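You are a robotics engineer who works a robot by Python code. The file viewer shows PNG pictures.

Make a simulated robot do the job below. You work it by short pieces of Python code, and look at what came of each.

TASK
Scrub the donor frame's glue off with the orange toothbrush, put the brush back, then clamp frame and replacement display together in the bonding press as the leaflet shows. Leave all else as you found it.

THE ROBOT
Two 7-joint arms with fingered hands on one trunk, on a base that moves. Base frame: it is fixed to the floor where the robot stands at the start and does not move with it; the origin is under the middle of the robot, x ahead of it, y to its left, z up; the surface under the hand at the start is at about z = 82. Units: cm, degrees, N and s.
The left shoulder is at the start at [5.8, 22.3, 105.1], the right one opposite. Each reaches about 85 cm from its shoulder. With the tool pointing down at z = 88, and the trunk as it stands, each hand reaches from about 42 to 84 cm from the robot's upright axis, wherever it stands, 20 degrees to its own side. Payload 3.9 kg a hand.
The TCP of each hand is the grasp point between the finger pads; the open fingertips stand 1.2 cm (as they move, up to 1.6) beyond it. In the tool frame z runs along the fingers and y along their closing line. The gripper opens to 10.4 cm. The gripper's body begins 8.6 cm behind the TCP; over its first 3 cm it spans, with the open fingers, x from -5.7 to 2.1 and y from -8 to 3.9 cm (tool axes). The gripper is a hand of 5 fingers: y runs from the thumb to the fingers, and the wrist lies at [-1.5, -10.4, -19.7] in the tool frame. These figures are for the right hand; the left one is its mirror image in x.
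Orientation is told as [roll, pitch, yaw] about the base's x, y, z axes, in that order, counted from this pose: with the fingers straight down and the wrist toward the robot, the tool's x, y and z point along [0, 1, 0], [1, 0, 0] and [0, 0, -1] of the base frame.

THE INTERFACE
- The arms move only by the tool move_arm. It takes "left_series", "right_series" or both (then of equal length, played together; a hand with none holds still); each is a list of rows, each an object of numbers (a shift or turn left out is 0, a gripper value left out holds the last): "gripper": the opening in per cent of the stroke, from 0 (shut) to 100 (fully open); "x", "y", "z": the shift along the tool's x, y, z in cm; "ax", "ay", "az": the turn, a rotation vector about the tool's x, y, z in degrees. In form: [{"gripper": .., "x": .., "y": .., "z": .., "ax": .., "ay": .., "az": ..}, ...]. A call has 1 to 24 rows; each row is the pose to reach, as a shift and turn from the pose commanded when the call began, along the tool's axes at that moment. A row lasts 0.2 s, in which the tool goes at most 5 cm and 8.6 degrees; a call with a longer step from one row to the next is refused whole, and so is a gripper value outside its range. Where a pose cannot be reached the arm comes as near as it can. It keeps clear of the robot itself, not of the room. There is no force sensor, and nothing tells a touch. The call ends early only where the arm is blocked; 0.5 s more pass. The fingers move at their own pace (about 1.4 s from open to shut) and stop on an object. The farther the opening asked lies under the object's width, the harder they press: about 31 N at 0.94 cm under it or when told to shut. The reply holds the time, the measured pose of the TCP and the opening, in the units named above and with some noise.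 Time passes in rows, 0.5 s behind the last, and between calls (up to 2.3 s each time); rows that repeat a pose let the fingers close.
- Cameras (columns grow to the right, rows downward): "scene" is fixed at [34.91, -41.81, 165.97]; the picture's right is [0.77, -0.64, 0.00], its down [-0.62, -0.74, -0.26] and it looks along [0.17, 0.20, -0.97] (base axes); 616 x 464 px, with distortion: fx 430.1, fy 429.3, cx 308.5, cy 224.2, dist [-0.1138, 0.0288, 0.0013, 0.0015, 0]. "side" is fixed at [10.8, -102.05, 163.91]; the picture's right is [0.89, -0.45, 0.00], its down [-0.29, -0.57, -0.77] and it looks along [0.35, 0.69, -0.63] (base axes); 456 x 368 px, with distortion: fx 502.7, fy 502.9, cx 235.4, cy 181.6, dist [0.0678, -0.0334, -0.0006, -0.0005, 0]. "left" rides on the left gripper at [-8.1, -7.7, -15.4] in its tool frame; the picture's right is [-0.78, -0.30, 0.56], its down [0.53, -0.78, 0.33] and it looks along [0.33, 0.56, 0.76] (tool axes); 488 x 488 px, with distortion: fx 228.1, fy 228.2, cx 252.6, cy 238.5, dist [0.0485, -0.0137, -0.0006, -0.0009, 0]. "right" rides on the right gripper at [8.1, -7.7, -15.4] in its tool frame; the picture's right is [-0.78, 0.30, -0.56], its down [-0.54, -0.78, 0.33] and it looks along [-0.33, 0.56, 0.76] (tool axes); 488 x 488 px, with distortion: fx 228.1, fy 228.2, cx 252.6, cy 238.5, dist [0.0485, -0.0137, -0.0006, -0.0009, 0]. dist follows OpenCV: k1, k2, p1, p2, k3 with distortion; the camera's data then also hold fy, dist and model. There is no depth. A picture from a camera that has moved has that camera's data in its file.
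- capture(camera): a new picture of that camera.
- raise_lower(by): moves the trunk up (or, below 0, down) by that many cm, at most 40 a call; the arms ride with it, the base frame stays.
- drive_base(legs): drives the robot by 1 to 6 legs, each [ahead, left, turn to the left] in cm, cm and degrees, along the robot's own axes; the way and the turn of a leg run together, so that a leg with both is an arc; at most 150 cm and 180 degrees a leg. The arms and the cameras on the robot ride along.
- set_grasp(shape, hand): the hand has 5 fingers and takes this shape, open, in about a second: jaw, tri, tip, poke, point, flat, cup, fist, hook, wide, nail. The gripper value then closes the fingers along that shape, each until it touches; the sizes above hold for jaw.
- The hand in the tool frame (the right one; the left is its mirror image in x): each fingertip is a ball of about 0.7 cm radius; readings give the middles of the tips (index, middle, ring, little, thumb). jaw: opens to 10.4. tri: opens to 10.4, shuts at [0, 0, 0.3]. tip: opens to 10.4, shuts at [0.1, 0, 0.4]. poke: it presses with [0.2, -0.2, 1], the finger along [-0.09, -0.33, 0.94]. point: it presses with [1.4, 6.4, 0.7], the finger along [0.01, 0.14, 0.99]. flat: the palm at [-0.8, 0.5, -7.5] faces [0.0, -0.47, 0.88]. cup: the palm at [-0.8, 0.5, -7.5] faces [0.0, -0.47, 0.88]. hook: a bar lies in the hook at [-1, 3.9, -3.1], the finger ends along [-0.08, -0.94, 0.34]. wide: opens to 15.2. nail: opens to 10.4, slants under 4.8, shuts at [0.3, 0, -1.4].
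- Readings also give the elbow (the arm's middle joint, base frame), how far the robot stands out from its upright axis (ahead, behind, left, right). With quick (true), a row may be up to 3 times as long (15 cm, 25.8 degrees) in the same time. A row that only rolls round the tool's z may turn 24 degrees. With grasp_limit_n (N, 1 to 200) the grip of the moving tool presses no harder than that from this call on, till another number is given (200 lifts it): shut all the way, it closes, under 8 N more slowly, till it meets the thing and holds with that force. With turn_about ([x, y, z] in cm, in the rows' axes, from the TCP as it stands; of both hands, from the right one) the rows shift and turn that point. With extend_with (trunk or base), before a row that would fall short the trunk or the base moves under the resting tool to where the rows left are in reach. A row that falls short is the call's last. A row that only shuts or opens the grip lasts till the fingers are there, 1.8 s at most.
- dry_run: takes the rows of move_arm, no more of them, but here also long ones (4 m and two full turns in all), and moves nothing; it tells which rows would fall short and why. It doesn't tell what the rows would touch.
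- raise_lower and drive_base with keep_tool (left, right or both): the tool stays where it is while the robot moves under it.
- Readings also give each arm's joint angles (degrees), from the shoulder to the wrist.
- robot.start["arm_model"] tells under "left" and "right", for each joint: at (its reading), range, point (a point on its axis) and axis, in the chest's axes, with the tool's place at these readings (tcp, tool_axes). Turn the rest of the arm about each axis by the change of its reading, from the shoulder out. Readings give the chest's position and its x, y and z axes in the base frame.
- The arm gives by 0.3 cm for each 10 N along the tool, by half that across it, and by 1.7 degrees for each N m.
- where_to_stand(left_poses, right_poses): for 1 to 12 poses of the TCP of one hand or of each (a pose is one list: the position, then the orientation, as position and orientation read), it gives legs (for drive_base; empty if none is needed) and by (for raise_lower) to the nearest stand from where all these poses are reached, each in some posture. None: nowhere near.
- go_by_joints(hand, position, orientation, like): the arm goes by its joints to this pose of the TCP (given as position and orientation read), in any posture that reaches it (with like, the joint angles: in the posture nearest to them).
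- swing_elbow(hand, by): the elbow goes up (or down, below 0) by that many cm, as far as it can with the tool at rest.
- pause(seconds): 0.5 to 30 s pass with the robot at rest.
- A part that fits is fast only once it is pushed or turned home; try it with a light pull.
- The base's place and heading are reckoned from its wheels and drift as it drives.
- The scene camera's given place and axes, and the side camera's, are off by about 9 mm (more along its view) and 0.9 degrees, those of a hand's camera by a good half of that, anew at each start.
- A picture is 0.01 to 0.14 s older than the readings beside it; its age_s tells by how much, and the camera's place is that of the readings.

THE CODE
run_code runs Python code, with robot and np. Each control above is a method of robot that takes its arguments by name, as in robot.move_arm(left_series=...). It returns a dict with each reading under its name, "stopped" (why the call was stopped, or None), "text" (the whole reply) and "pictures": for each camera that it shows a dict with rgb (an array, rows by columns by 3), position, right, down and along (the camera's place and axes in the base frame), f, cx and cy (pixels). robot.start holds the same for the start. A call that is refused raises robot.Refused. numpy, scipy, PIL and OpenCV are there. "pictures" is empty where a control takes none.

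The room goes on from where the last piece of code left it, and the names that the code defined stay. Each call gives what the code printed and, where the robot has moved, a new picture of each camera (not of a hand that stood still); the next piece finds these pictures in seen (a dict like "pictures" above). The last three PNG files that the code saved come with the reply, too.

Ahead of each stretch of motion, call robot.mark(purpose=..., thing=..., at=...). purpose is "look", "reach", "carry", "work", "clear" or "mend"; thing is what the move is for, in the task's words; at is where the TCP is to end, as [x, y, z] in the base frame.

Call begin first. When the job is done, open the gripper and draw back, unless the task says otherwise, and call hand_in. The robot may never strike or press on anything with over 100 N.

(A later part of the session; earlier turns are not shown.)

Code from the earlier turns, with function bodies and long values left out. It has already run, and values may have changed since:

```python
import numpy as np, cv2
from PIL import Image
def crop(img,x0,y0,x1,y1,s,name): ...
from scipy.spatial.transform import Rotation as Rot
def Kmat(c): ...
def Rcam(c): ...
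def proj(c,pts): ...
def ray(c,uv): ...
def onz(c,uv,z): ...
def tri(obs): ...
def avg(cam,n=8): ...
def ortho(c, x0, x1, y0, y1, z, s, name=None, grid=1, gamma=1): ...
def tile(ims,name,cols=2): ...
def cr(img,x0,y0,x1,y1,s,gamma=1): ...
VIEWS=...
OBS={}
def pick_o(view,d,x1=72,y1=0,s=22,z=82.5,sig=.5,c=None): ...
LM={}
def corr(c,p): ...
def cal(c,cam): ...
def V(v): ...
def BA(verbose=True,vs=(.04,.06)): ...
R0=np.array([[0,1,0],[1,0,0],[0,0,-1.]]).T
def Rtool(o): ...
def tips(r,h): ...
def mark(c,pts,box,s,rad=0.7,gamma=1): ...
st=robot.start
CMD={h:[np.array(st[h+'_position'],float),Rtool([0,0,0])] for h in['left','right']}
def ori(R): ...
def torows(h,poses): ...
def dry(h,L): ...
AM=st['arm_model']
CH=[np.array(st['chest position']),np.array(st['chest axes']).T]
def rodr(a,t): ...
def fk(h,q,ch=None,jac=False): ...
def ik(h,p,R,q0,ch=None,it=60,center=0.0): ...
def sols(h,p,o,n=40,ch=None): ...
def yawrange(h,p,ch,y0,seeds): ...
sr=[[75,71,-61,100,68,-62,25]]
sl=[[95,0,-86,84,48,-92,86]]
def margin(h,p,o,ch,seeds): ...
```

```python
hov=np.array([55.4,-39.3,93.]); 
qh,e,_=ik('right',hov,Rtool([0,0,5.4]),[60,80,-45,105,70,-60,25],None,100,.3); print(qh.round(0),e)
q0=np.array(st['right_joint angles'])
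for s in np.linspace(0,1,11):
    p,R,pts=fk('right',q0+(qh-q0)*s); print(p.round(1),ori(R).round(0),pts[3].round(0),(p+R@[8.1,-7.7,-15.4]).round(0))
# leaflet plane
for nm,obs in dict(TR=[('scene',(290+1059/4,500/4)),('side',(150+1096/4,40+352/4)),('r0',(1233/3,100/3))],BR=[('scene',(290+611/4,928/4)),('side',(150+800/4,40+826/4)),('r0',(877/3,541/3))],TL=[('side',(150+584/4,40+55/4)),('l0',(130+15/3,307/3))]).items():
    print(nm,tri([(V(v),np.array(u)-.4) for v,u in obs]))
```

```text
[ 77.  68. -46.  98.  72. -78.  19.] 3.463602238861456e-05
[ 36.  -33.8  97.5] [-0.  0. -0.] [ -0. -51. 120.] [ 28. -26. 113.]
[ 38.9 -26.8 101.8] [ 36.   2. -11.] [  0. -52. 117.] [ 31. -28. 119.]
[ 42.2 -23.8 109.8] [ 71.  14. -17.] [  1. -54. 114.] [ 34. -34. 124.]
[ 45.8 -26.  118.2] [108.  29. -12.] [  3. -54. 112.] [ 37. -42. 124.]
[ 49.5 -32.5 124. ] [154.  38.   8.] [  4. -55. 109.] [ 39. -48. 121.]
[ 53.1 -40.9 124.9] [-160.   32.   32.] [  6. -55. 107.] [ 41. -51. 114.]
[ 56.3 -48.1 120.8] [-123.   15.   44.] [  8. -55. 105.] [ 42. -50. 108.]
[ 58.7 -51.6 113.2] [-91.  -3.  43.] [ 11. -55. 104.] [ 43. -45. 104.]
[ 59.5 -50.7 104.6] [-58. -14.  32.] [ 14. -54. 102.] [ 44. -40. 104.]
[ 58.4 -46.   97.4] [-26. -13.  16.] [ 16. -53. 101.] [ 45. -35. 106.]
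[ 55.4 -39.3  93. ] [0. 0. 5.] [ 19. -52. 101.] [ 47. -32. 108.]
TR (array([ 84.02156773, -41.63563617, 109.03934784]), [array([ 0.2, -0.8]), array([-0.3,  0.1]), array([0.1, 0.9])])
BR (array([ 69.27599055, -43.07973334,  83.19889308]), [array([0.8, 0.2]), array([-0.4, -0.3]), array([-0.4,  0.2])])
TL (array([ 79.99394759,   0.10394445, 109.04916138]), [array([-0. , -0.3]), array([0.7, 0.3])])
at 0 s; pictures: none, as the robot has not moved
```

```python
def tcp_for_head(hx,hy,yaw,L=6.0,z=84.6):
    a=np.radians(yaw); return [hx+L*np.sin(a),hy-L*np.cos(a),z]
for yaw in (16,25,35,45):
    L=[([55.6,-39.3,90],[0,0,5.4]),([55.9,-39.3,84.2],[0,0,5.4]),([55.9,-39.3,88],[0,0,5.4])]+[(tcp_for_head(x,y,yaw),[0,0,yaw]) for x,y in [(48,-32),(51.5,-45.5),(45.5,-47),(41.7,-33.5)]]+[([55.9,-39.3,85],[0,0,5.4])]
    print(yaw,dry('right',L)['text'].split('\n')[0])
L=[([46.7,-39.2,83.3],[0,0,16]),([46,-30,91],[0,0,10]),([43.8,-15.2,85],[0,0,5.4]),([54.5,-10.5,84],[0,0,5.9]),([43.8,-15.2,85],[0,0,5.4]),([62.3,-9.7,84],[0,0,4]),([43.8,-15.2,85],[0,0,5.4]),([63.2,-32.8,85],[0,0,5.4]),([43.8,-15.2,88],[0,0,5.4])]
print(dry('right',L)['text'].split('\n')[0])
for p in ([44.7,-25,87.5],[42.9,-5.4,87.5]):
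    for ys in ([0,-20,-40,-60,-80,-100],[30,60,90,120,140,160,180,200,220]):
        print(p,ys,dry('right',[(p,[0,0,y]) for y in ys])['text'].split('\n')[0])
for ys in ([0,20,40,60,80,100],[-30,-60,-90,-120,-140,-160,-180,-200,-220]):
    print('left',ys,dry('left',[([42.9,-5.4,87.5],[0,0,y]) for y in ys])['text'].split('\n')[0])
L=[([54.5,-10.5,84],[0,0,5.9]),([43.8,-15.2,85],[0,0,5.4]),([62.3,-9.7,84],[0,0,4]),([43.8,-15.2,85],[0,0,5.4]),([54.7,-23.6,84],[0,0,-10])]
print(dry('left',L)['text'].split('\n')[0])
```

```text
16 right hand would fall short: row 5, 6, 7 (row 5: joint 7 at its end (1 is at the shoulder); short by 9.2 cm and 2.0 degrees; another posture of the arm reaches the last pose; with extend_with the robot looks for a place from which the rows are in reach)
25 right hand would fall short: row 4, 5, 6, 7 (row 4: joint 7 at its end (1 is at the shoulder); short by 1.9 cm and 6.0 degrees; another posture of the arm reaches the last pose; with extend_with the robot looks for a place from which the rows are in reach)
35 right hand would fall short: row 4, 5, 6, 7, 8 (row 4: joint 7 at its end (1 is at the shoulder); short by 3.5 cm and 17.0 degrees; another posture of the arm reaches the last pose; with extend_with the robot looks for a place from which the rows are in reach)
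45 right hand would fall short: row 4, 5, 6, 7, 8 (row 4: joint 7 at its end (1 is at the shoulder); short by 4.0 cm and 28.0 degrees; another posture of the arm reaches the last pose; with extend_with the robot looks for a place from which the rows are in reach)
every row is in reach
[44.7, -25, 87.5] [0, -20, -40, -60, -80, -100] every row is in reach
[44.7, -25, 87.5] [30, 60, 90, 120, 140, 160, 180, 200, 220] right hand would fall short: row 2, 3, 4, 5, 6, 7, 8 (row 2: joint 7 at its end (1 is at the shoulder); short by 0.0 cm and 20.0 degrees; another posture of the arm reaches the last pose; with extend_with the robot looks for a place from which the rows are in reach)
[42.9, -5.4, 87.5] [0, -20, -40, -60, -80, -100] right hand would fall short: row 6 (row 6: the arm would meet the other arm; short by 0.0 cm and 3.0 degrees; the last pose is in reach with the trunk moved by 10.0 cm; with extend_with the robot looks for a place from which the rows are in reach)
[42.9, -5.4, 87.5] [30, 60, 90, 120, 140, 160, 180, 200, 220] right hand would fall short: row 3, 4, 5, 6, 7, 8, 9 (row 3: joint 1, 7 at its end (1 is at the shoulder); short by 0.1 cm and 21.0 degrees; the last pose is in reach with the trunk moved by 5.0 cm; with extend_with the robot looks for a place from which the rows are in reach)
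left [0, 20, 40, 60, 80, 100] every row is in reach
left [-30, -60, -90, -120, -140, -160, -180, -200, -220] left hand would fall short: row 8, 9 (row 8: the arm would meet the robot's body; short by 0.1 cm and 60.0 degrees; another posture of the arm reaches the last pose; with extend_with the robot looks for a place from which the rows are in reach)
every row is in reach
at 0 s; pictures: scene, side
```

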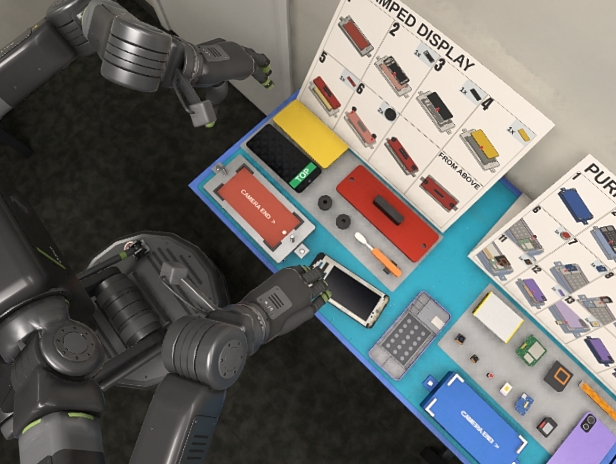

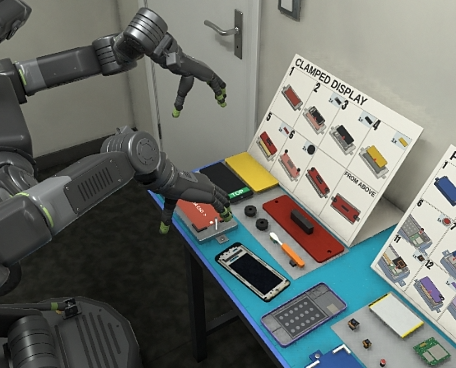

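```python
for yaw in (5,-5,-15):
    L=[([55.6,-39.3,90],[0,0,5.4]),([55.9,-39.3,84.2],[0,0,5.4]),([55.9,-39.3,88],[0,0,5.4])]+[(tcp_for_head(x,y,yaw),[0,0,yaw]) for x,y in [(48,-32),(51.5,-45.5),(45.5,-47),(41.7,-33.5)]]+[([55.9,-39.3,85],[0,0,5.4])]
    print(yaw,dry('right',L)['text'].split('\n')[0])
print(dry('right',[([44.7,-25,87.5],[0,0,y]) for y in [40,0,-40,-80,-100,-120,-140,-160,-180]])['text'].split('\n')[0])
print(dry('left',[([42.9,-5.4,87.5],[0,0,y]) for y in [40,80,100,120,140,160]])['text'].split('\n')[0])
```

```text
5 right hand would fall short: row 5, 6 (row 5: joint 7 at its end (1 is at the shoulder); short by 2.5 cm and 0.0 degrees; another posture of the arm reaches the last pose; with extend_with the robot looks for a place from which the rows are in reach)
-5 every row is in reach
-15 every row is in reach
every row is in reach
left hand would fall short: row 4, 5, 6 (row 4: the arm would meet the robot's body; short by 0.1 cm and 20.0 degrees; another posture of the arm reaches the last pose; with extend_with the robot looks for a place from which the rows are in reach)
at 0 s; pictures: scene, side
```

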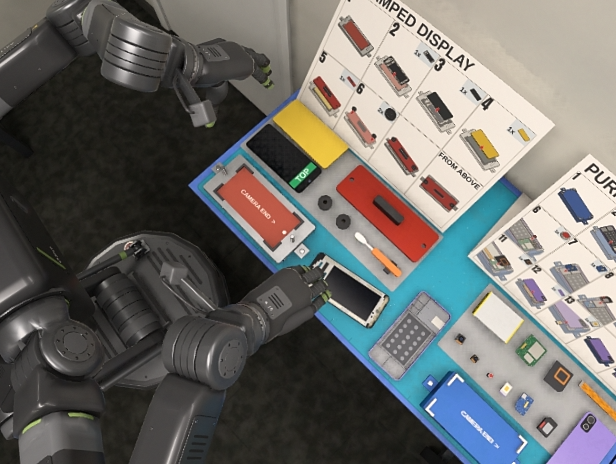

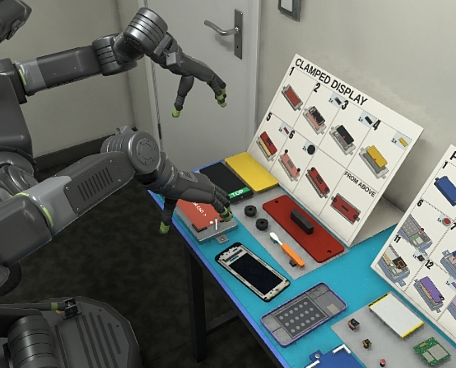

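```python
LAST=dict(st)
def show(r,hs=('left','right')):
    global CH
    LAST.update({k:v for k,v in r.items() if k not in('pictures','text')})
    if 'chest position' in r: CH=[np.array(r['chest position']),np.array(r['chest axes']).T]
    print('t',r.get('time_s'),'stopped',r.get('stopped'),'base',r.get('robot x, y, heading'),'chest',r.get('chest position'))
    for h in hs:
        if h+'_position' in r:
            print(h,r[h+'_position'],r[h+'_orientation'],'cmd',CMD[h][0].round(2),ori(CMD[h][1]).round(1),'w',r[h+'_width'],'q',np.round(r[h+'_joint angles']))
            print('   tips',r[h+'_fingertips'])
robot.mark(purpose='reach',thing='orange toothbrush',at=hov.tolist())
r=robot.set_grasp(shape='tri',hand='right'); show(r,['right'])
try:
    r=robot.go_by_joints(hand='right',position=hov.tolist(),orientation=[0,0,5.4],like=qh.round(1).tolist())
    CMD['right']=[hov.copy(),Rtool([0,0,5.4])]
    show(r); print(r['text'])
except robot.Refused as e: print('refused',e)
```

```text
t 0.9 stopped None base [-0.18, 0.06, -0.2] chest [2.03, -0.27, 105.75]
right [36.06, -34.03, 97.27] [0.1, 0.0, 0.0] cmd [ 36.05 -33.99  97.3 ] [0. 0. 0.] w 10.18 q [  39.  120.  -14.  138.  -84.   54. -136.]
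   tips [[0.92, 5.77, 0.26], [-0.89, 5.99, 0.46], [-2.44, -0.83, -5.02], [-3.74, -0.74, -5.6], [-0.04, -5.89, 0.15]]
t 6.5 stopped None base [-0.18, 0.06, -0.2] chest [1.98, -0.22, 105.75]
left [50.19, -5.39, 103.38] [0.0, 0.0, 0.1] cmd [ 50.12  -5.39 103.38] [0. 0. 0.] w 10.37 q [ 102.    3.  -59.   93.   53. -115.   72.]
   tips [[-0.51, 5.81, 0.32], [1.13, 5.91, 0.41], [2.82, 6.04, 0.01], [4.36, 5.73, -1.91], [0.01, -5.87, 0.22]]
right [55.34, -39.28, 93.09] [-0.1, -0.1, 5.5] cmd [ 55.4 -39.3  93. ] [0.  0.  5.4] w 10.18 q [ 76.  67. -45.  98.  71. -79.  19.]
   tips [[0.92, 5.77, 0.26], [-0.89, 5.99, 0.46], [-2.46, -0.71, -5.53], [-3.7, -0.83, -6.25], [0.0, -6.0, 0.26]]
time_s: 6.5
left_position: [50.19, -5.39, 103.38]
left_orientation: [0.0, 0.0, 0.1]
left_width: 10.37
left_shape: jaw
left_fingertips: [[-0.51, 5.81, 0.32], [1.13, 5.91, 0.41], [2.82, 6.04, 0.01], [4.36, 5.73, -1.91], [0.01, -5.87, 0.22]]
left_joint angles: [102.3, 2.9, -59.2, 93.1, 53.3, -115.4, 72.0]
left_elbow: [38.3, 22.2, 107.76]
right_position: [55.34, -39.28, 93.09]
right_orientation: [-0.1, -0.1, 5.5]
right_width: 10.18
right_shape: tri
right_fingertips: [[0.92, 5.77, 0.26], [-0.89, 5.99, 0.46], [-2.46, -0.71, -5.53], [-3.7, -0.83, -6.25], [0.0, -6.0, 0.26]]
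right_joint angles: [76.3, 67.2, -45.3, 98.3, 71.2, -79.1, 19.2]
right_elbow: [18.88, -51.94, 100.81]
trunk travel left (down, up): [-17.5, 21.6]
robot x, y, heading: [-0.18, 0.06, -0.2]
stands out: [63.1, 42.3, 28.8, 59.5]
chest position: [1.98, -0.22, 105.75]
chest axes: [[0.9858, 0.0004, -0.1681], [0.0, 1.0, 0.0021], [0.1681, -0.0021, 0.9858]]
at 6 s; pictures: scene, right, side
```

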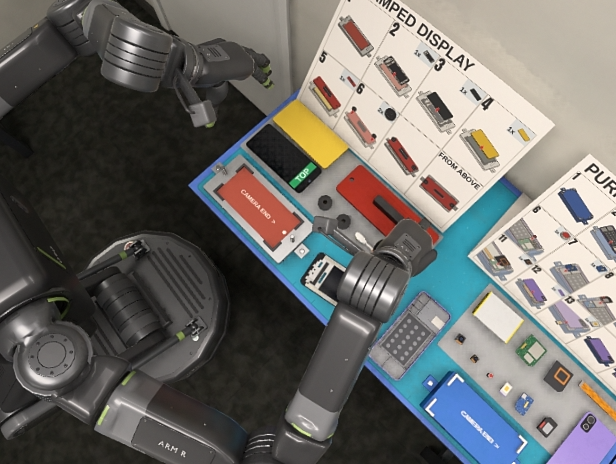

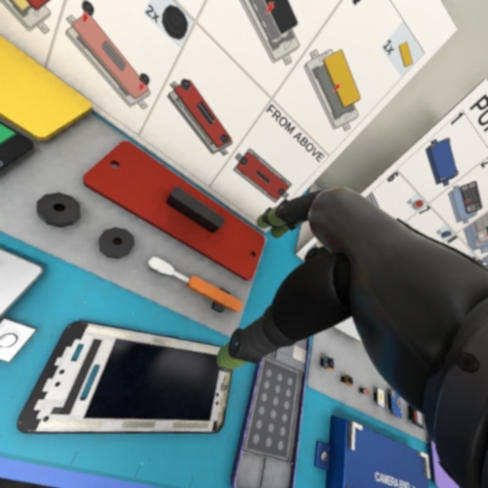

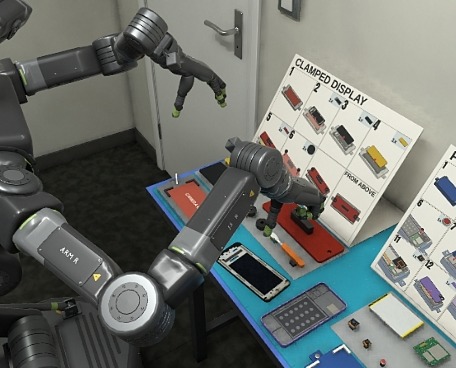

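```python
def addview(name,cam,n=5):
    VIEWS[name]=dict(cam=cam,c=avg(cam,n),rd=dict(LAST)); return V(name)
r1=addview('r1','right'); S1={k:avg(k,4) for k in['scene','side']}
ortho(r1,39,54,-49,-30,82.85,60,'a.png',grid=1)
ortho(r1,48,70,-47,-19,84.0,45,'b.png',grid=1)
Image.fromarray(cr(r1['rgb'],0,130,280,450,4)).save('c.png')
```

```text
at 6 s; pictures: a.png, b.png, c.png
```

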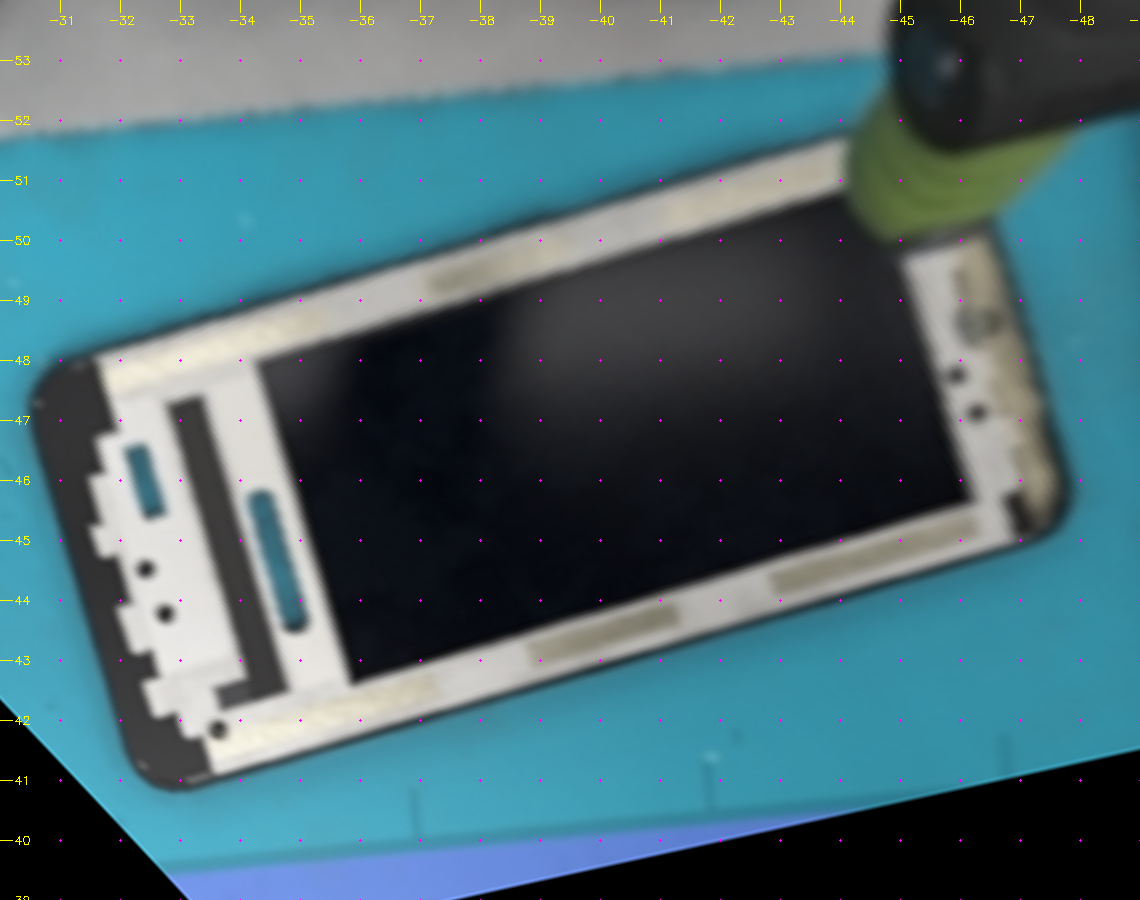

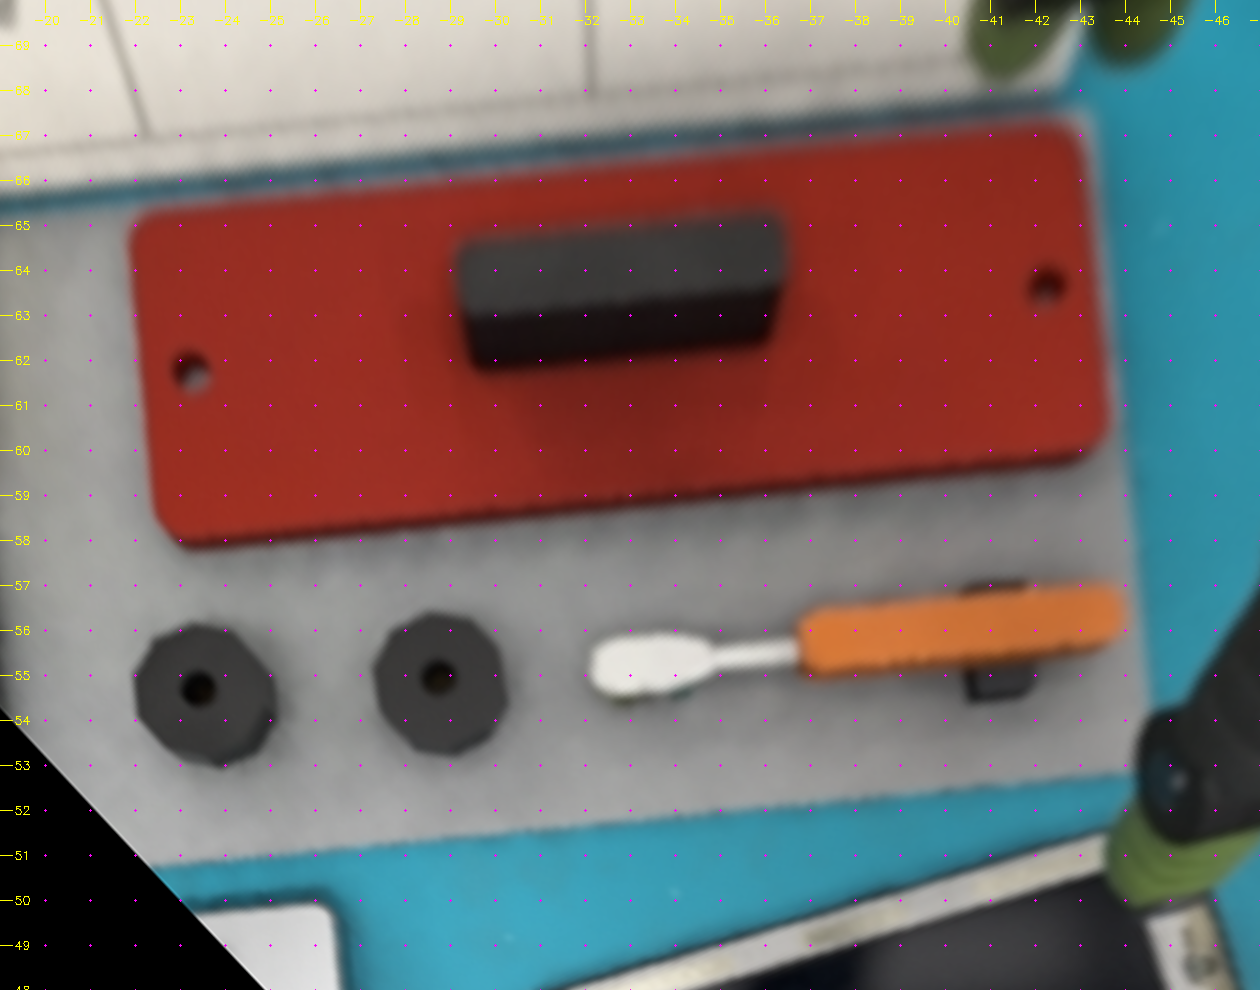

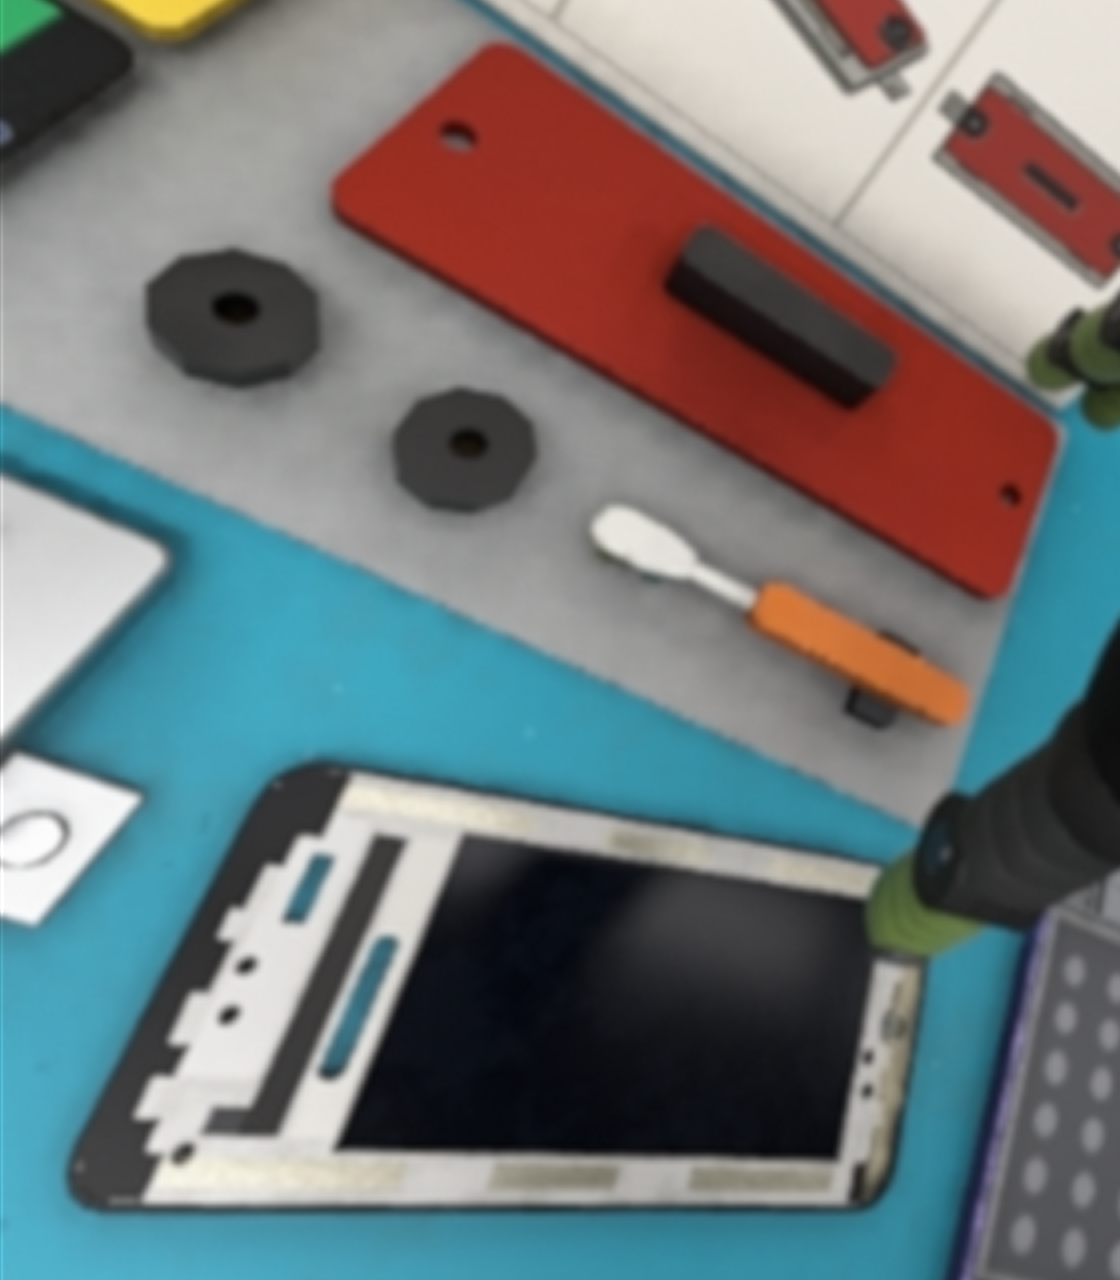

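```python
from scipy.ndimage import gaussian_filter
def patch(c,p,n,half,s):
    n=np.array(n,float); a=np.cross(n,[0,1,0]); a/=np.linalg.norm(a); b=np.cross(n,a)
    g=np.arange(-int(half*s),int(half*s)+1)/s
    A,B=np.meshgrid(g,g); Pw=p+A[...,None]*a+B[...,None]*b
    uv=proj(c,Pw).astype(np.float32); H,W=c['rgb'].shape[:2]
    ok=uv[...,0].min()>1 and uv[...,1].min()>1 and uv[...,0].max()<W-2 and uv[...,1].max()<H-2
    return cv2.remap(c['rgb'].astype(np.float32),uv[...,0],uv[...,1],cv2.INTER_CUBIC),a,b,ok
def match(cref,cnew,p,n=(0,0,1),half=1.,sr=.6,s=20,pnew=None):
    pnew=p if pnew is None else pnew
    T,a,b,ok1=patch(cref,p,n,half,s); I,_,_,ok2=patch(cnew,pnew,n,half+sr,s)
    if not(ok1 and ok2): return None,0
    f=lambda x:gaussian_filter(x,(1.5,1.5,0))
    m=cv2.matchTemplate(f(I),f(T),cv2.TM_CCOEFF_NORMED); j,i=np.unravel_index(m.argmax(),m.shape)
    if not(0<i<m.shape[1]-1 and 0<j<m.shape[0]-1): return None,0
    dx=.5*(m[j,i-1]-m[j,i+1])/(m[j,i-1]-2*m[j,i]+m[j,i+1]); dy=.5*(m[j-1,i]-m[j+1,i])/(m[j-1,i]-2*m[j,i]+m[j+1,i])
    o=(m.shape[0]-1)/2
    return pnew+a*(i+dx-o)/s+b*(j+dy-o)/s,m[j,i]
TR=np.array([84.02,-41.64,109.04]);BR=np.array([69.28,-43.08,83.2]);TL=np.array([80,.1,109.05])
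NL=np.cross(TL-TR,BR-TR); NL/=np.linalg.norm(NL); NL*=np.sign(NL[2]); print(NL)
def onpl(c,uv,p,n):
    d=ray(c,uv); return c['position']+d*((p-c['position'])@n)/(d@n)
FEAT={} # name->(refview,normal,half)
def feat(name,view,p,half=1.,n=(0,0,1)):
    for k in [k for k in OBS if k[0]==name]: del OBS[k]
    LM[name]=np.array(p,float); OBS[(name,view)]=(proj(V(view),LM[name]),.25); FEAT[name]=(view,np.array(n,float),half)
def automatch(views,names=None,thr=.9,sr=.6):
    for v in views:
        got=[]
        for nme in (names or FEAT):
            rv,n,half=FEAT[nme]
            if rv==v: continue
            p=onpl(V(rv),OBS[(nme,rv)][0],LM[nme],n)
            q,sc=match(V(rv),V(v),p,n,half,sr)
            if q is not None and sc>thr: OBS[(nme,v)]=(proj(V(v),q),.25); got.append(nme)
            elif (nme,v) in OBS: del OBS[(nme,v)]
        print(v,len(got),got)
VIEWS['scene1']=dict(cam='scene',c=S1['scene']); VIEWS['side1']=dict(cam='side',c=S1['side'])
for nme,v,h in [('dot','r0',.6),('gt','r0',.8),('C','r0',1.),('O','l0',1.3),('gNR','l0',.5),('gFL','l0',.4),('trayNR','scene',.9),('tabC','l0',1.),('trayNL','l0',.7),('tabR','r0',.9),('tabL','l0',.8)]:
    feat(nme,v,onpl(V(v),OBS[(nme,v)][0],LM[nme],np.array([0,0,1.])),h)
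feat('END','r0',[44.1,-17.8,84.12],1.3); feat('MER','r0',[43.7,-13.8,84.12],1.3)
for nme,p,h in [('fFL',[47.95,-34.3,82.85],.5),('fNL',[42.62,-35.87,82.85],.5),('fNR',[45.65,-46.15,82.85],.5),('slot1',[46,-32.4,82.85],1.),('slot2',[44.65,-34.6,82.85],1.3),('fh',[44.15,-32.6,82.85],.9),('fh2',[47.45,-46.1,82.85],.8)]: feat(nme,'r1',p,h)
c=V('scene')
for nme,uv in dict(L6=(360.5,88.5),L2x=(390,113),L3=(439,64),L4=(487,104),LF=(445,160),LE=(473,183),Lp1=(439,192),Lp2=(401,155),Lp3=(362,126),L2=(394,29),L5=(323,57),Lp4=(484,148),Lp5=(437,110),L1x=(519,133),Lp6=(391,73),Lp7=(356,37)).items():
    feat(nme,'scene',onpl(c,np.array(uv),TR,NL),2.,NL)
for nme,uv,z,h in [('pp1',(405,343),82.6,2.),('pp2',(431,325),82.6,1.5),('tab2',(430,382),82.9,1.2),('cam2',(478,420),84.1,2.),('w2',(474,254),83,1.2),('pcb',(531,351),82.9,2.),('spk',(559,376),83.2,2.)]:
    feat(nme,'scene',onz(c,np.array(uv),z),h)
pick_o('r1',dict(hL=(192,370),hR=(1046,284),n1=(198,689),n2=(438,678)),x1=70,y1=-19,s=45,z=84.,c=r1)
automatch(['scene','side','r0','l0','r1','scene1','side1'],sr=.8)
SAMEZ=[(['dot','gt','C','END','MER'],.02),(['hL','hR'],.03),(['n1','n2'],.02),(['ddot','O','gFL','gFR','gNL','gNR'],.02),(['fFL','fFR','fNR','fNL'],.02),(['trayNR','trayNL'],.02),(['tabR','tabL'],.05)]
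sd=BA()
for n in sd: print(n,LM[n].round(2),sd[n].round(2))
```

```text
[-0.86359216 -0.08329212  0.49726351]
scene 13 ['dot', 'gt', 'C', 'O', 'gNR', 'gFL', 'tabC', 'trayNL', 'END', 'MER', 'fFL', 'fNR', 'fh2']
side 31 ['dot', 'gt', 'O', 'gFL', 'trayNR', 'END', 'fFL', 'fNL', 'fNR', 'slot1', 'slot2', 'fh', 'fh2', 'L6', 'L2x', 'L3', 'L4', 'LF', 'LE', 'Lp1', 'Lp2', 'Lp3', 'L2', 'L5', 'Lp4', 'Lp5', 'L1x', 'Lp6', 'Lp7', 'pp1', 'pp2']
r0 18 ['O', 'gNR', 'gFL', 'fFL', 'fNL', 'fNR', 'slot1', 'slot2', 'fh', 'fh2', 'L2x', 'LF', 'LE', 'Lp1', 'Lp2', 'Lp3', 'Lp4', 'L1x']
l0 10 ['C', 'MER', 'L6', 'L2x', 'Lp2', 'Lp3', 'L2', 'L5', 'Lp6', 'Lp7']
r1 7 ['LF', 'LE', 'Lp1', 'Lp2', 'Lp4', 'pp1', 'pp2']
scene1 38 ['dot', 'gt', 'C', 'O', 'gNR', 'gFL', 'tabC', 'trayNL', 'END', 'MER', 'fFL', 'fNL', 'slot1', 'slot2', 'fh', 'L6', 'L2x', 'L3', 'L4', 'LF', 'LE', 'Lp1', 'Lp2', 'Lp3', 'L2', 'L5', 'Lp4', 'Lp5', 'L1x', 'Lp6', 'Lp7', 'pp1', 'pp2', 'tab2', 'cam2', 'w2', 'pcb', 'spk']
side1 29 ['C', 'trayNR', 'tabC', 'MER', 'fFL', 'fNL', 'fNR', 'slot1', 'slot2', 'fh', 'fh2', 'L6', 'L2x', 'L3', 'L4', 'LF', 'LE', 'Lp1', 'Lp2', 'Lp3', 'L2', 'L5', 'Lp4', 'Lp5', 'L1x', 'Lp6', 'Lp7', 'pp1', 'pp2']
code5:49: RuntimeWarning: Mean of empty slice.
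  z=np.array([L[ix[n],2] for n in g if n in ix]); r.append((z-z.mean())/s)
numpy/_core/_methods.py:144: RuntimeWarning: invalid value encountered in scalar divide
  ret = ret.dtype.type(ret / rcount)
scene [-0.19  0.08  0.75 -0.03 -0.39  0.39] +- [0.25 0.26 0.29 0.17 0.16 0.15]
side [ 0.03 -0.67  0.34 -0.64 -0.03  0.2 ] +- [0.3  0.29 0.4  0.14 0.14 0.15]
left [ 0.02  0.1   0.57  0.31 -0.06 -0.14] +- [0.2  0.19 0.24 0.17 0.2  0.16]
right [ 0.38  0.25 -0.2   0.15 -0.09 -0.28] +- [0.2  0.2  0.23 0.15 0.14 0.14]
scene 45 rms 0.13 [('fFR', np.float64(0.4)), ('Lp7', np.float64(0.4)), ('n2', np.float64(0.4))] []
side 38 rms 0.11 [('fNL', np.float64(0.3)), ('hL', np.float64(0.3)), ('gFR', np.float64(0.2))] []
r0 31 rms 0.37 [('gNR', np.float64(1.4)), ('fFL', np.float64(0.9)), ('fFR', np.float64(0.8))] [-0.    0.01 -0.    0.04  0.01  0.02]
l0 20 rms 0.27 [('Lp7', np.float64(1.0)), ('gNL', np.float64(0.4)), ('n1', np.float64(0.3))] [ 0.    0.    0.01  0.01 -0.   -0.  ]
r1 18 rms 0.15 [('fFL', np.float64(0.3)), ('hL', np.float64(0.3)), ('hR', np.float64(0.2))] [ 0.01 -0.01 -0.   -0.04 -0.01 -0.03]
scene1 38 rms 0.10 [('Lp7', np.float64(0.4)), ('fNL', np.float64(0.3)), ('pp2', np.float64(0.2))] []
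side1 29 rms 0.17 [('Lp2', np.float64(0.7)), ('fNL', np.float64(0.3)), ('Lp3', np.float64(0.3))] []
C [ 43.37 -11.5   84.23] [0.22 0.21 0.26]
END [ 43.98 -17.93  84.22] [0.22 0.21 0.26]
L1x [ 81.2  -38.89 104.95] [0.25 0.23 0.26]
L2 [ 78.68 -11.86 105.18] [0.24 0.21 0.27]
L2x [ 72.95 -20.07  94.  ] [0.24 0.21 0.26]
L3 [ 79.7  -21.74 105.27] [0.25 0.22 0.27]
L4 [ 80.66 -32.01 105.18] [0.25 0.22 0.26]
L5 [71.19 -2.63 93.97] [0.25 0.22 0.28]
L6 [ 72.18 -12.59  93.91] [0.24 0.21 0.27]
LE [ 75.08 -39.85  94.29] [0.24 0.23 0.26]
LF [ 74.33 -33.42  94.06] [0.24 0.22 0.26]
Lp1 [ 71.62 -36.84  88.88] [0.24 0.23 0.26]
Lp2 [ 70.9  -26.71  89.33] [0.24 0.22 0.26]
Lp3 [ 69.49 -17.06  88.54] [0.24 0.21 0.27]
Lp4 [ 78.01 -36.73  99.86] [0.24 0.23 0.26]
Lp5 [ 76.9  -26.41  99.56] [0.25 0.22 0.27]
Lp6 [ 75.71 -15.84  99.46] [0.24 0.21 0.26]
Lp7 [ 75.44  -6.44 100.41] [0.25 0.22 0.27]
MER [ 43.58 -13.95  84.22] [0.22 0.21 0.26]
O [ 54.86 -16.25  83.87] [0.23 0.21 0.27]
cam2 [ 55.49 -85.02  52.25] [1523759.7  3204217.77 8337545.62]
ddot [ 55.12 -18.1   83.87] [0.23 0.21 0.27]
dot [ 44.51 -23.29  84.22] [0.22 0.21 0.26]
fFL [ 47.98 -34.4   82.97] [0.23 0.22 0.26]
fFR [ 50.97 -44.64  82.97] [0.24 0.24 0.26]
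fNL [ 42.7  -35.94  82.98] [0.23 0.22 0.26]
fNR [ 45.72 -46.14  82.98] [0.23 0.24 0.26]
fh [ 44.21 -32.68  82.96] [0.22 0.22 0.26]
fh2 [ 47.51 -46.11  82.97] [0.23 0.24 0.26]
gFL [ 58.08 -15.03  83.88] [0.23 0.21 0.27]
gFR [ 58.23 -16.68  83.87] [0.24 0.21 0.27]
gNL [ 51.48 -15.74  83.87] [0.23 0.21 0.27]
gNR [ 51.61 -17.46  83.86] [0.22 0.21 0.27]
gt [ 44.21 -20.35  84.22] [0.22 0.21 0.26]
hL [ 62.11 -23.15  83.51] [0.24 0.22 0.27]
hR [ 64.03 -42.53  83.51] [0.25 0.24 0.27]
n1 [ 54.54 -23.67  84.54] [0.23 0.21 0.27]
n2 [ 54.81 -28.88  84.53] [0.23 0.22 0.27]
pcb [ 105.09 -107.23  -17.94] [299509.39 279798.19 780839.23]
pp1 [ 48.79 -54.11  82.88] [0.24 0.25 0.26]
pp2 [ 54.79 -54.79  83.03] [0.24 0.25 0.26]
slot1 [ 46.04 -32.48  82.95] [0.22 0.22 0.26]
slot2 [ 44.71 -34.67  83.01] [0.22 0.22 0.26]
spk [ 117.51 -134.38  -44.17] [ 761000.89  854046.14 1927080.69]
tab2 [  83.1  -119.91 -145.06] [ 1952171.02  3167608.61 12550245.55]
tabC [35.48 -2.45 82.58] [0.23 0.22 0.29]
trayNL [49.13 -2.18 82.71] [0.23 0.23 0.27]
trayNR [ 53.4  -45.38  82.71] [0.24 0.24 0.27]
w2 [  618.59  -182.79 -1164.48] [2173426.28  525674.15 4950695.48]
at 6 s; pictures: none, as the robot has not moved
```

```python
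from scipy.spatial.transform import Slerp
for n in ['cam2','pcb','spk','tab2','w2']:
    FEAT.pop(n,None); LM.pop(n,None)
    for k in [k for k in OBS if k[0]==n]: del OBS[k]
SAMEZ=[g for g in SAMEZ if g[0][0]!='tabR']
GR={'left':100.,'right':100.}
def seg(a,b,n,ease=True):
    # a,b: (p,R,g); n rows, end included
    dr=Rot.from_matrix(b[1]@a[1].T).as_rotvec(); out=[]
    for i in range(1,n+1):
        s=i/n
        if ease: s=.5*s+.5*(3*s*s-2*s**3)
        out.append((a[0]+(b[0]-a[0])*s,Rot.from_rotvec(dr*s).as_matrix()@a[1],a[2]+(b[2]-a[2])*s))
    return out
def plan(h,W,ease=True):
    # W: list of (pos, orient or matrix or None, grip or None, rows)
    a=(CMD[h][0],CMD[h][1],GR[h]); out=[]
    for p,o,g,n in W:
        R=a[1] if o is None else (np.array(o) if np.ndim(o)==2 else Rtool(o))
        b=(a[0] if p is None else np.array(p,float),R,a[2] if g is None else g)
        out+=seg(a,b,n,ease); a=b
    return out
def go(left=None,right=None,check=True,**kw):
    S={h:s for h,s in (('left',left),('right',right)) if s}
    n=max(len(s) for s in S.values()); S={h:s+[s[-1]]*(n-len(s)) for h,s in S.items()}
    for i in range(0,n,24):
        a={h+'_series':torows(h,s[i:i+24]) for h,s in S.items()}
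        if check:
            t=robot.dry_run(**a)['text'].split('\n')[0]
            if not t.startswith('every row'): print('DRY:',t); return None
        r=robot.move_arm(**a,**kw)
        for h,s in S.items():
            p,R,g=s[i:i+24][-1]; CMD[h]=[np.array(p,float),R]; GR[h]=g
        if r['stopped']: print(r['text']); break
    show(r,list(S)); return r
robot.mark(purpose='reach',thing='orange toothbrush',at=[55.85,-38.8,84.3])
r=go(right=plan('right',[([55.85,-38.8,86.8],[0,0,5.4],30,6)]))
r2=addview('r2','right'); S2={k:avg(k,4) for k in['scene','side']}
T=tips(LAST,'right')[[0,1,4]]
tile([mark(r2,T,(140,190,340,390),4),mark(cal(S2['side'],'side'),T,(255,200,335,280),10)],'a.png')
```

```text
t 8.1 stopped None base [-0.18, 0.06, -0.2] chest [1.98, -0.23, 105.75]
right [55.82, -38.76, 86.87] [-0.1, -0.1, 5.5] cmd [ 55.85 -38.8   86.8 ] [0.  0.  5.4] w 3.32 q [ 68.  68. -47.  99.  68. -70.  21.]
   tips [[0.74, 1.9, 0.3], [-0.92, 2.07, 0.27], [-2.44, -0.73, -5.59], [-3.58, -0.76, -6.23], [-0.06, -2.22, 0.24]]
at 8 s; pictures: scene, right, side, a.png
```

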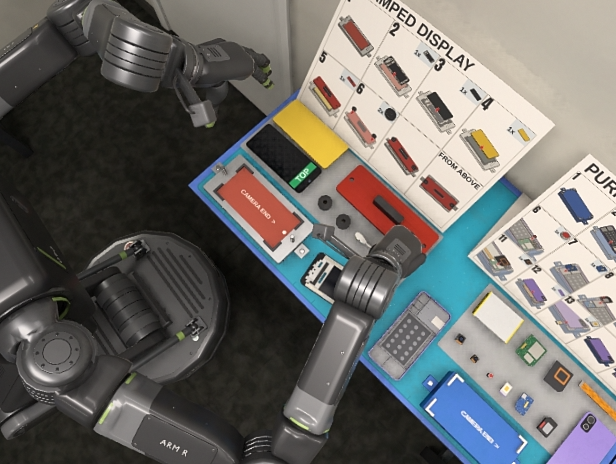

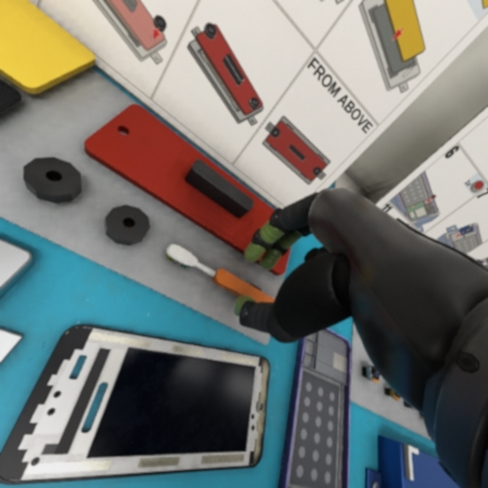

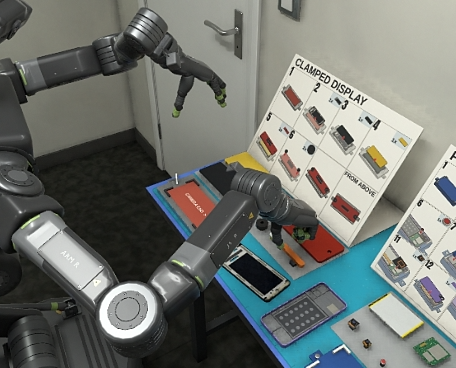

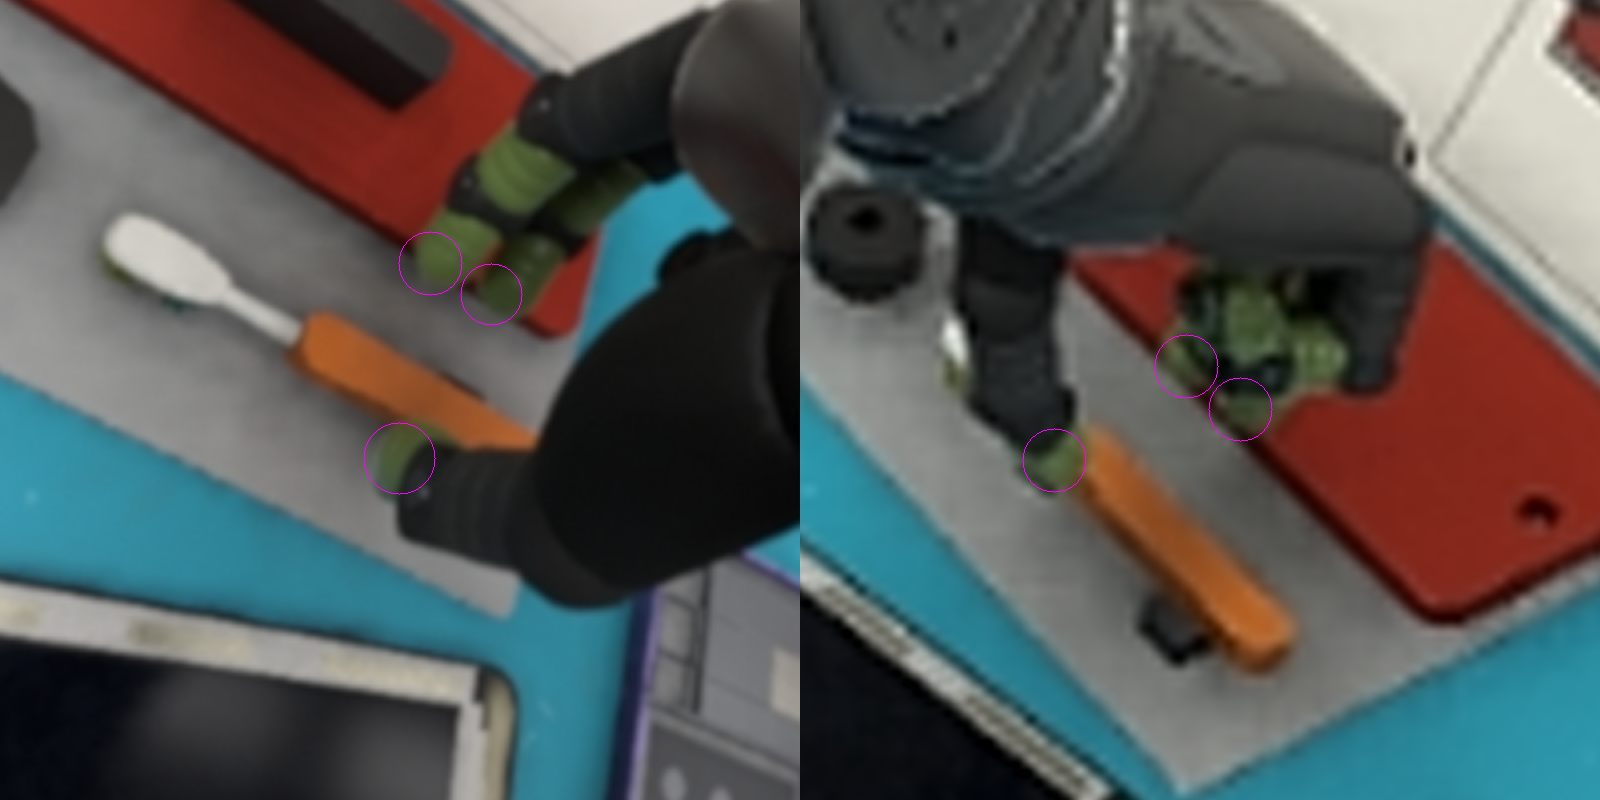

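```python
VIEWS['side2']=dict(cam='side',c=S2['side'])
automatch(['r2'],sr=.6)
ortho(r2,48,70,-47,-19,84.0,45,'a.png',grid=1)
ortho(r2,39,54,-49,-30,82.97,60,'b.png',grid=1)
tile([ortho(V(k),52,59,-46,-30,84.55,50,grid=1) for k in ['scene','side1','r1','r2']],'c.png')
```

```text
r2 11 ['trayNR', 'fFL', 'fNR', 'slot1', 'slot2', 'fh2', 'LF', 'LE', 'Lp1', 'Lp2', 'pp2']
at 8 s; pictures: a.png, b.png, c.png
```

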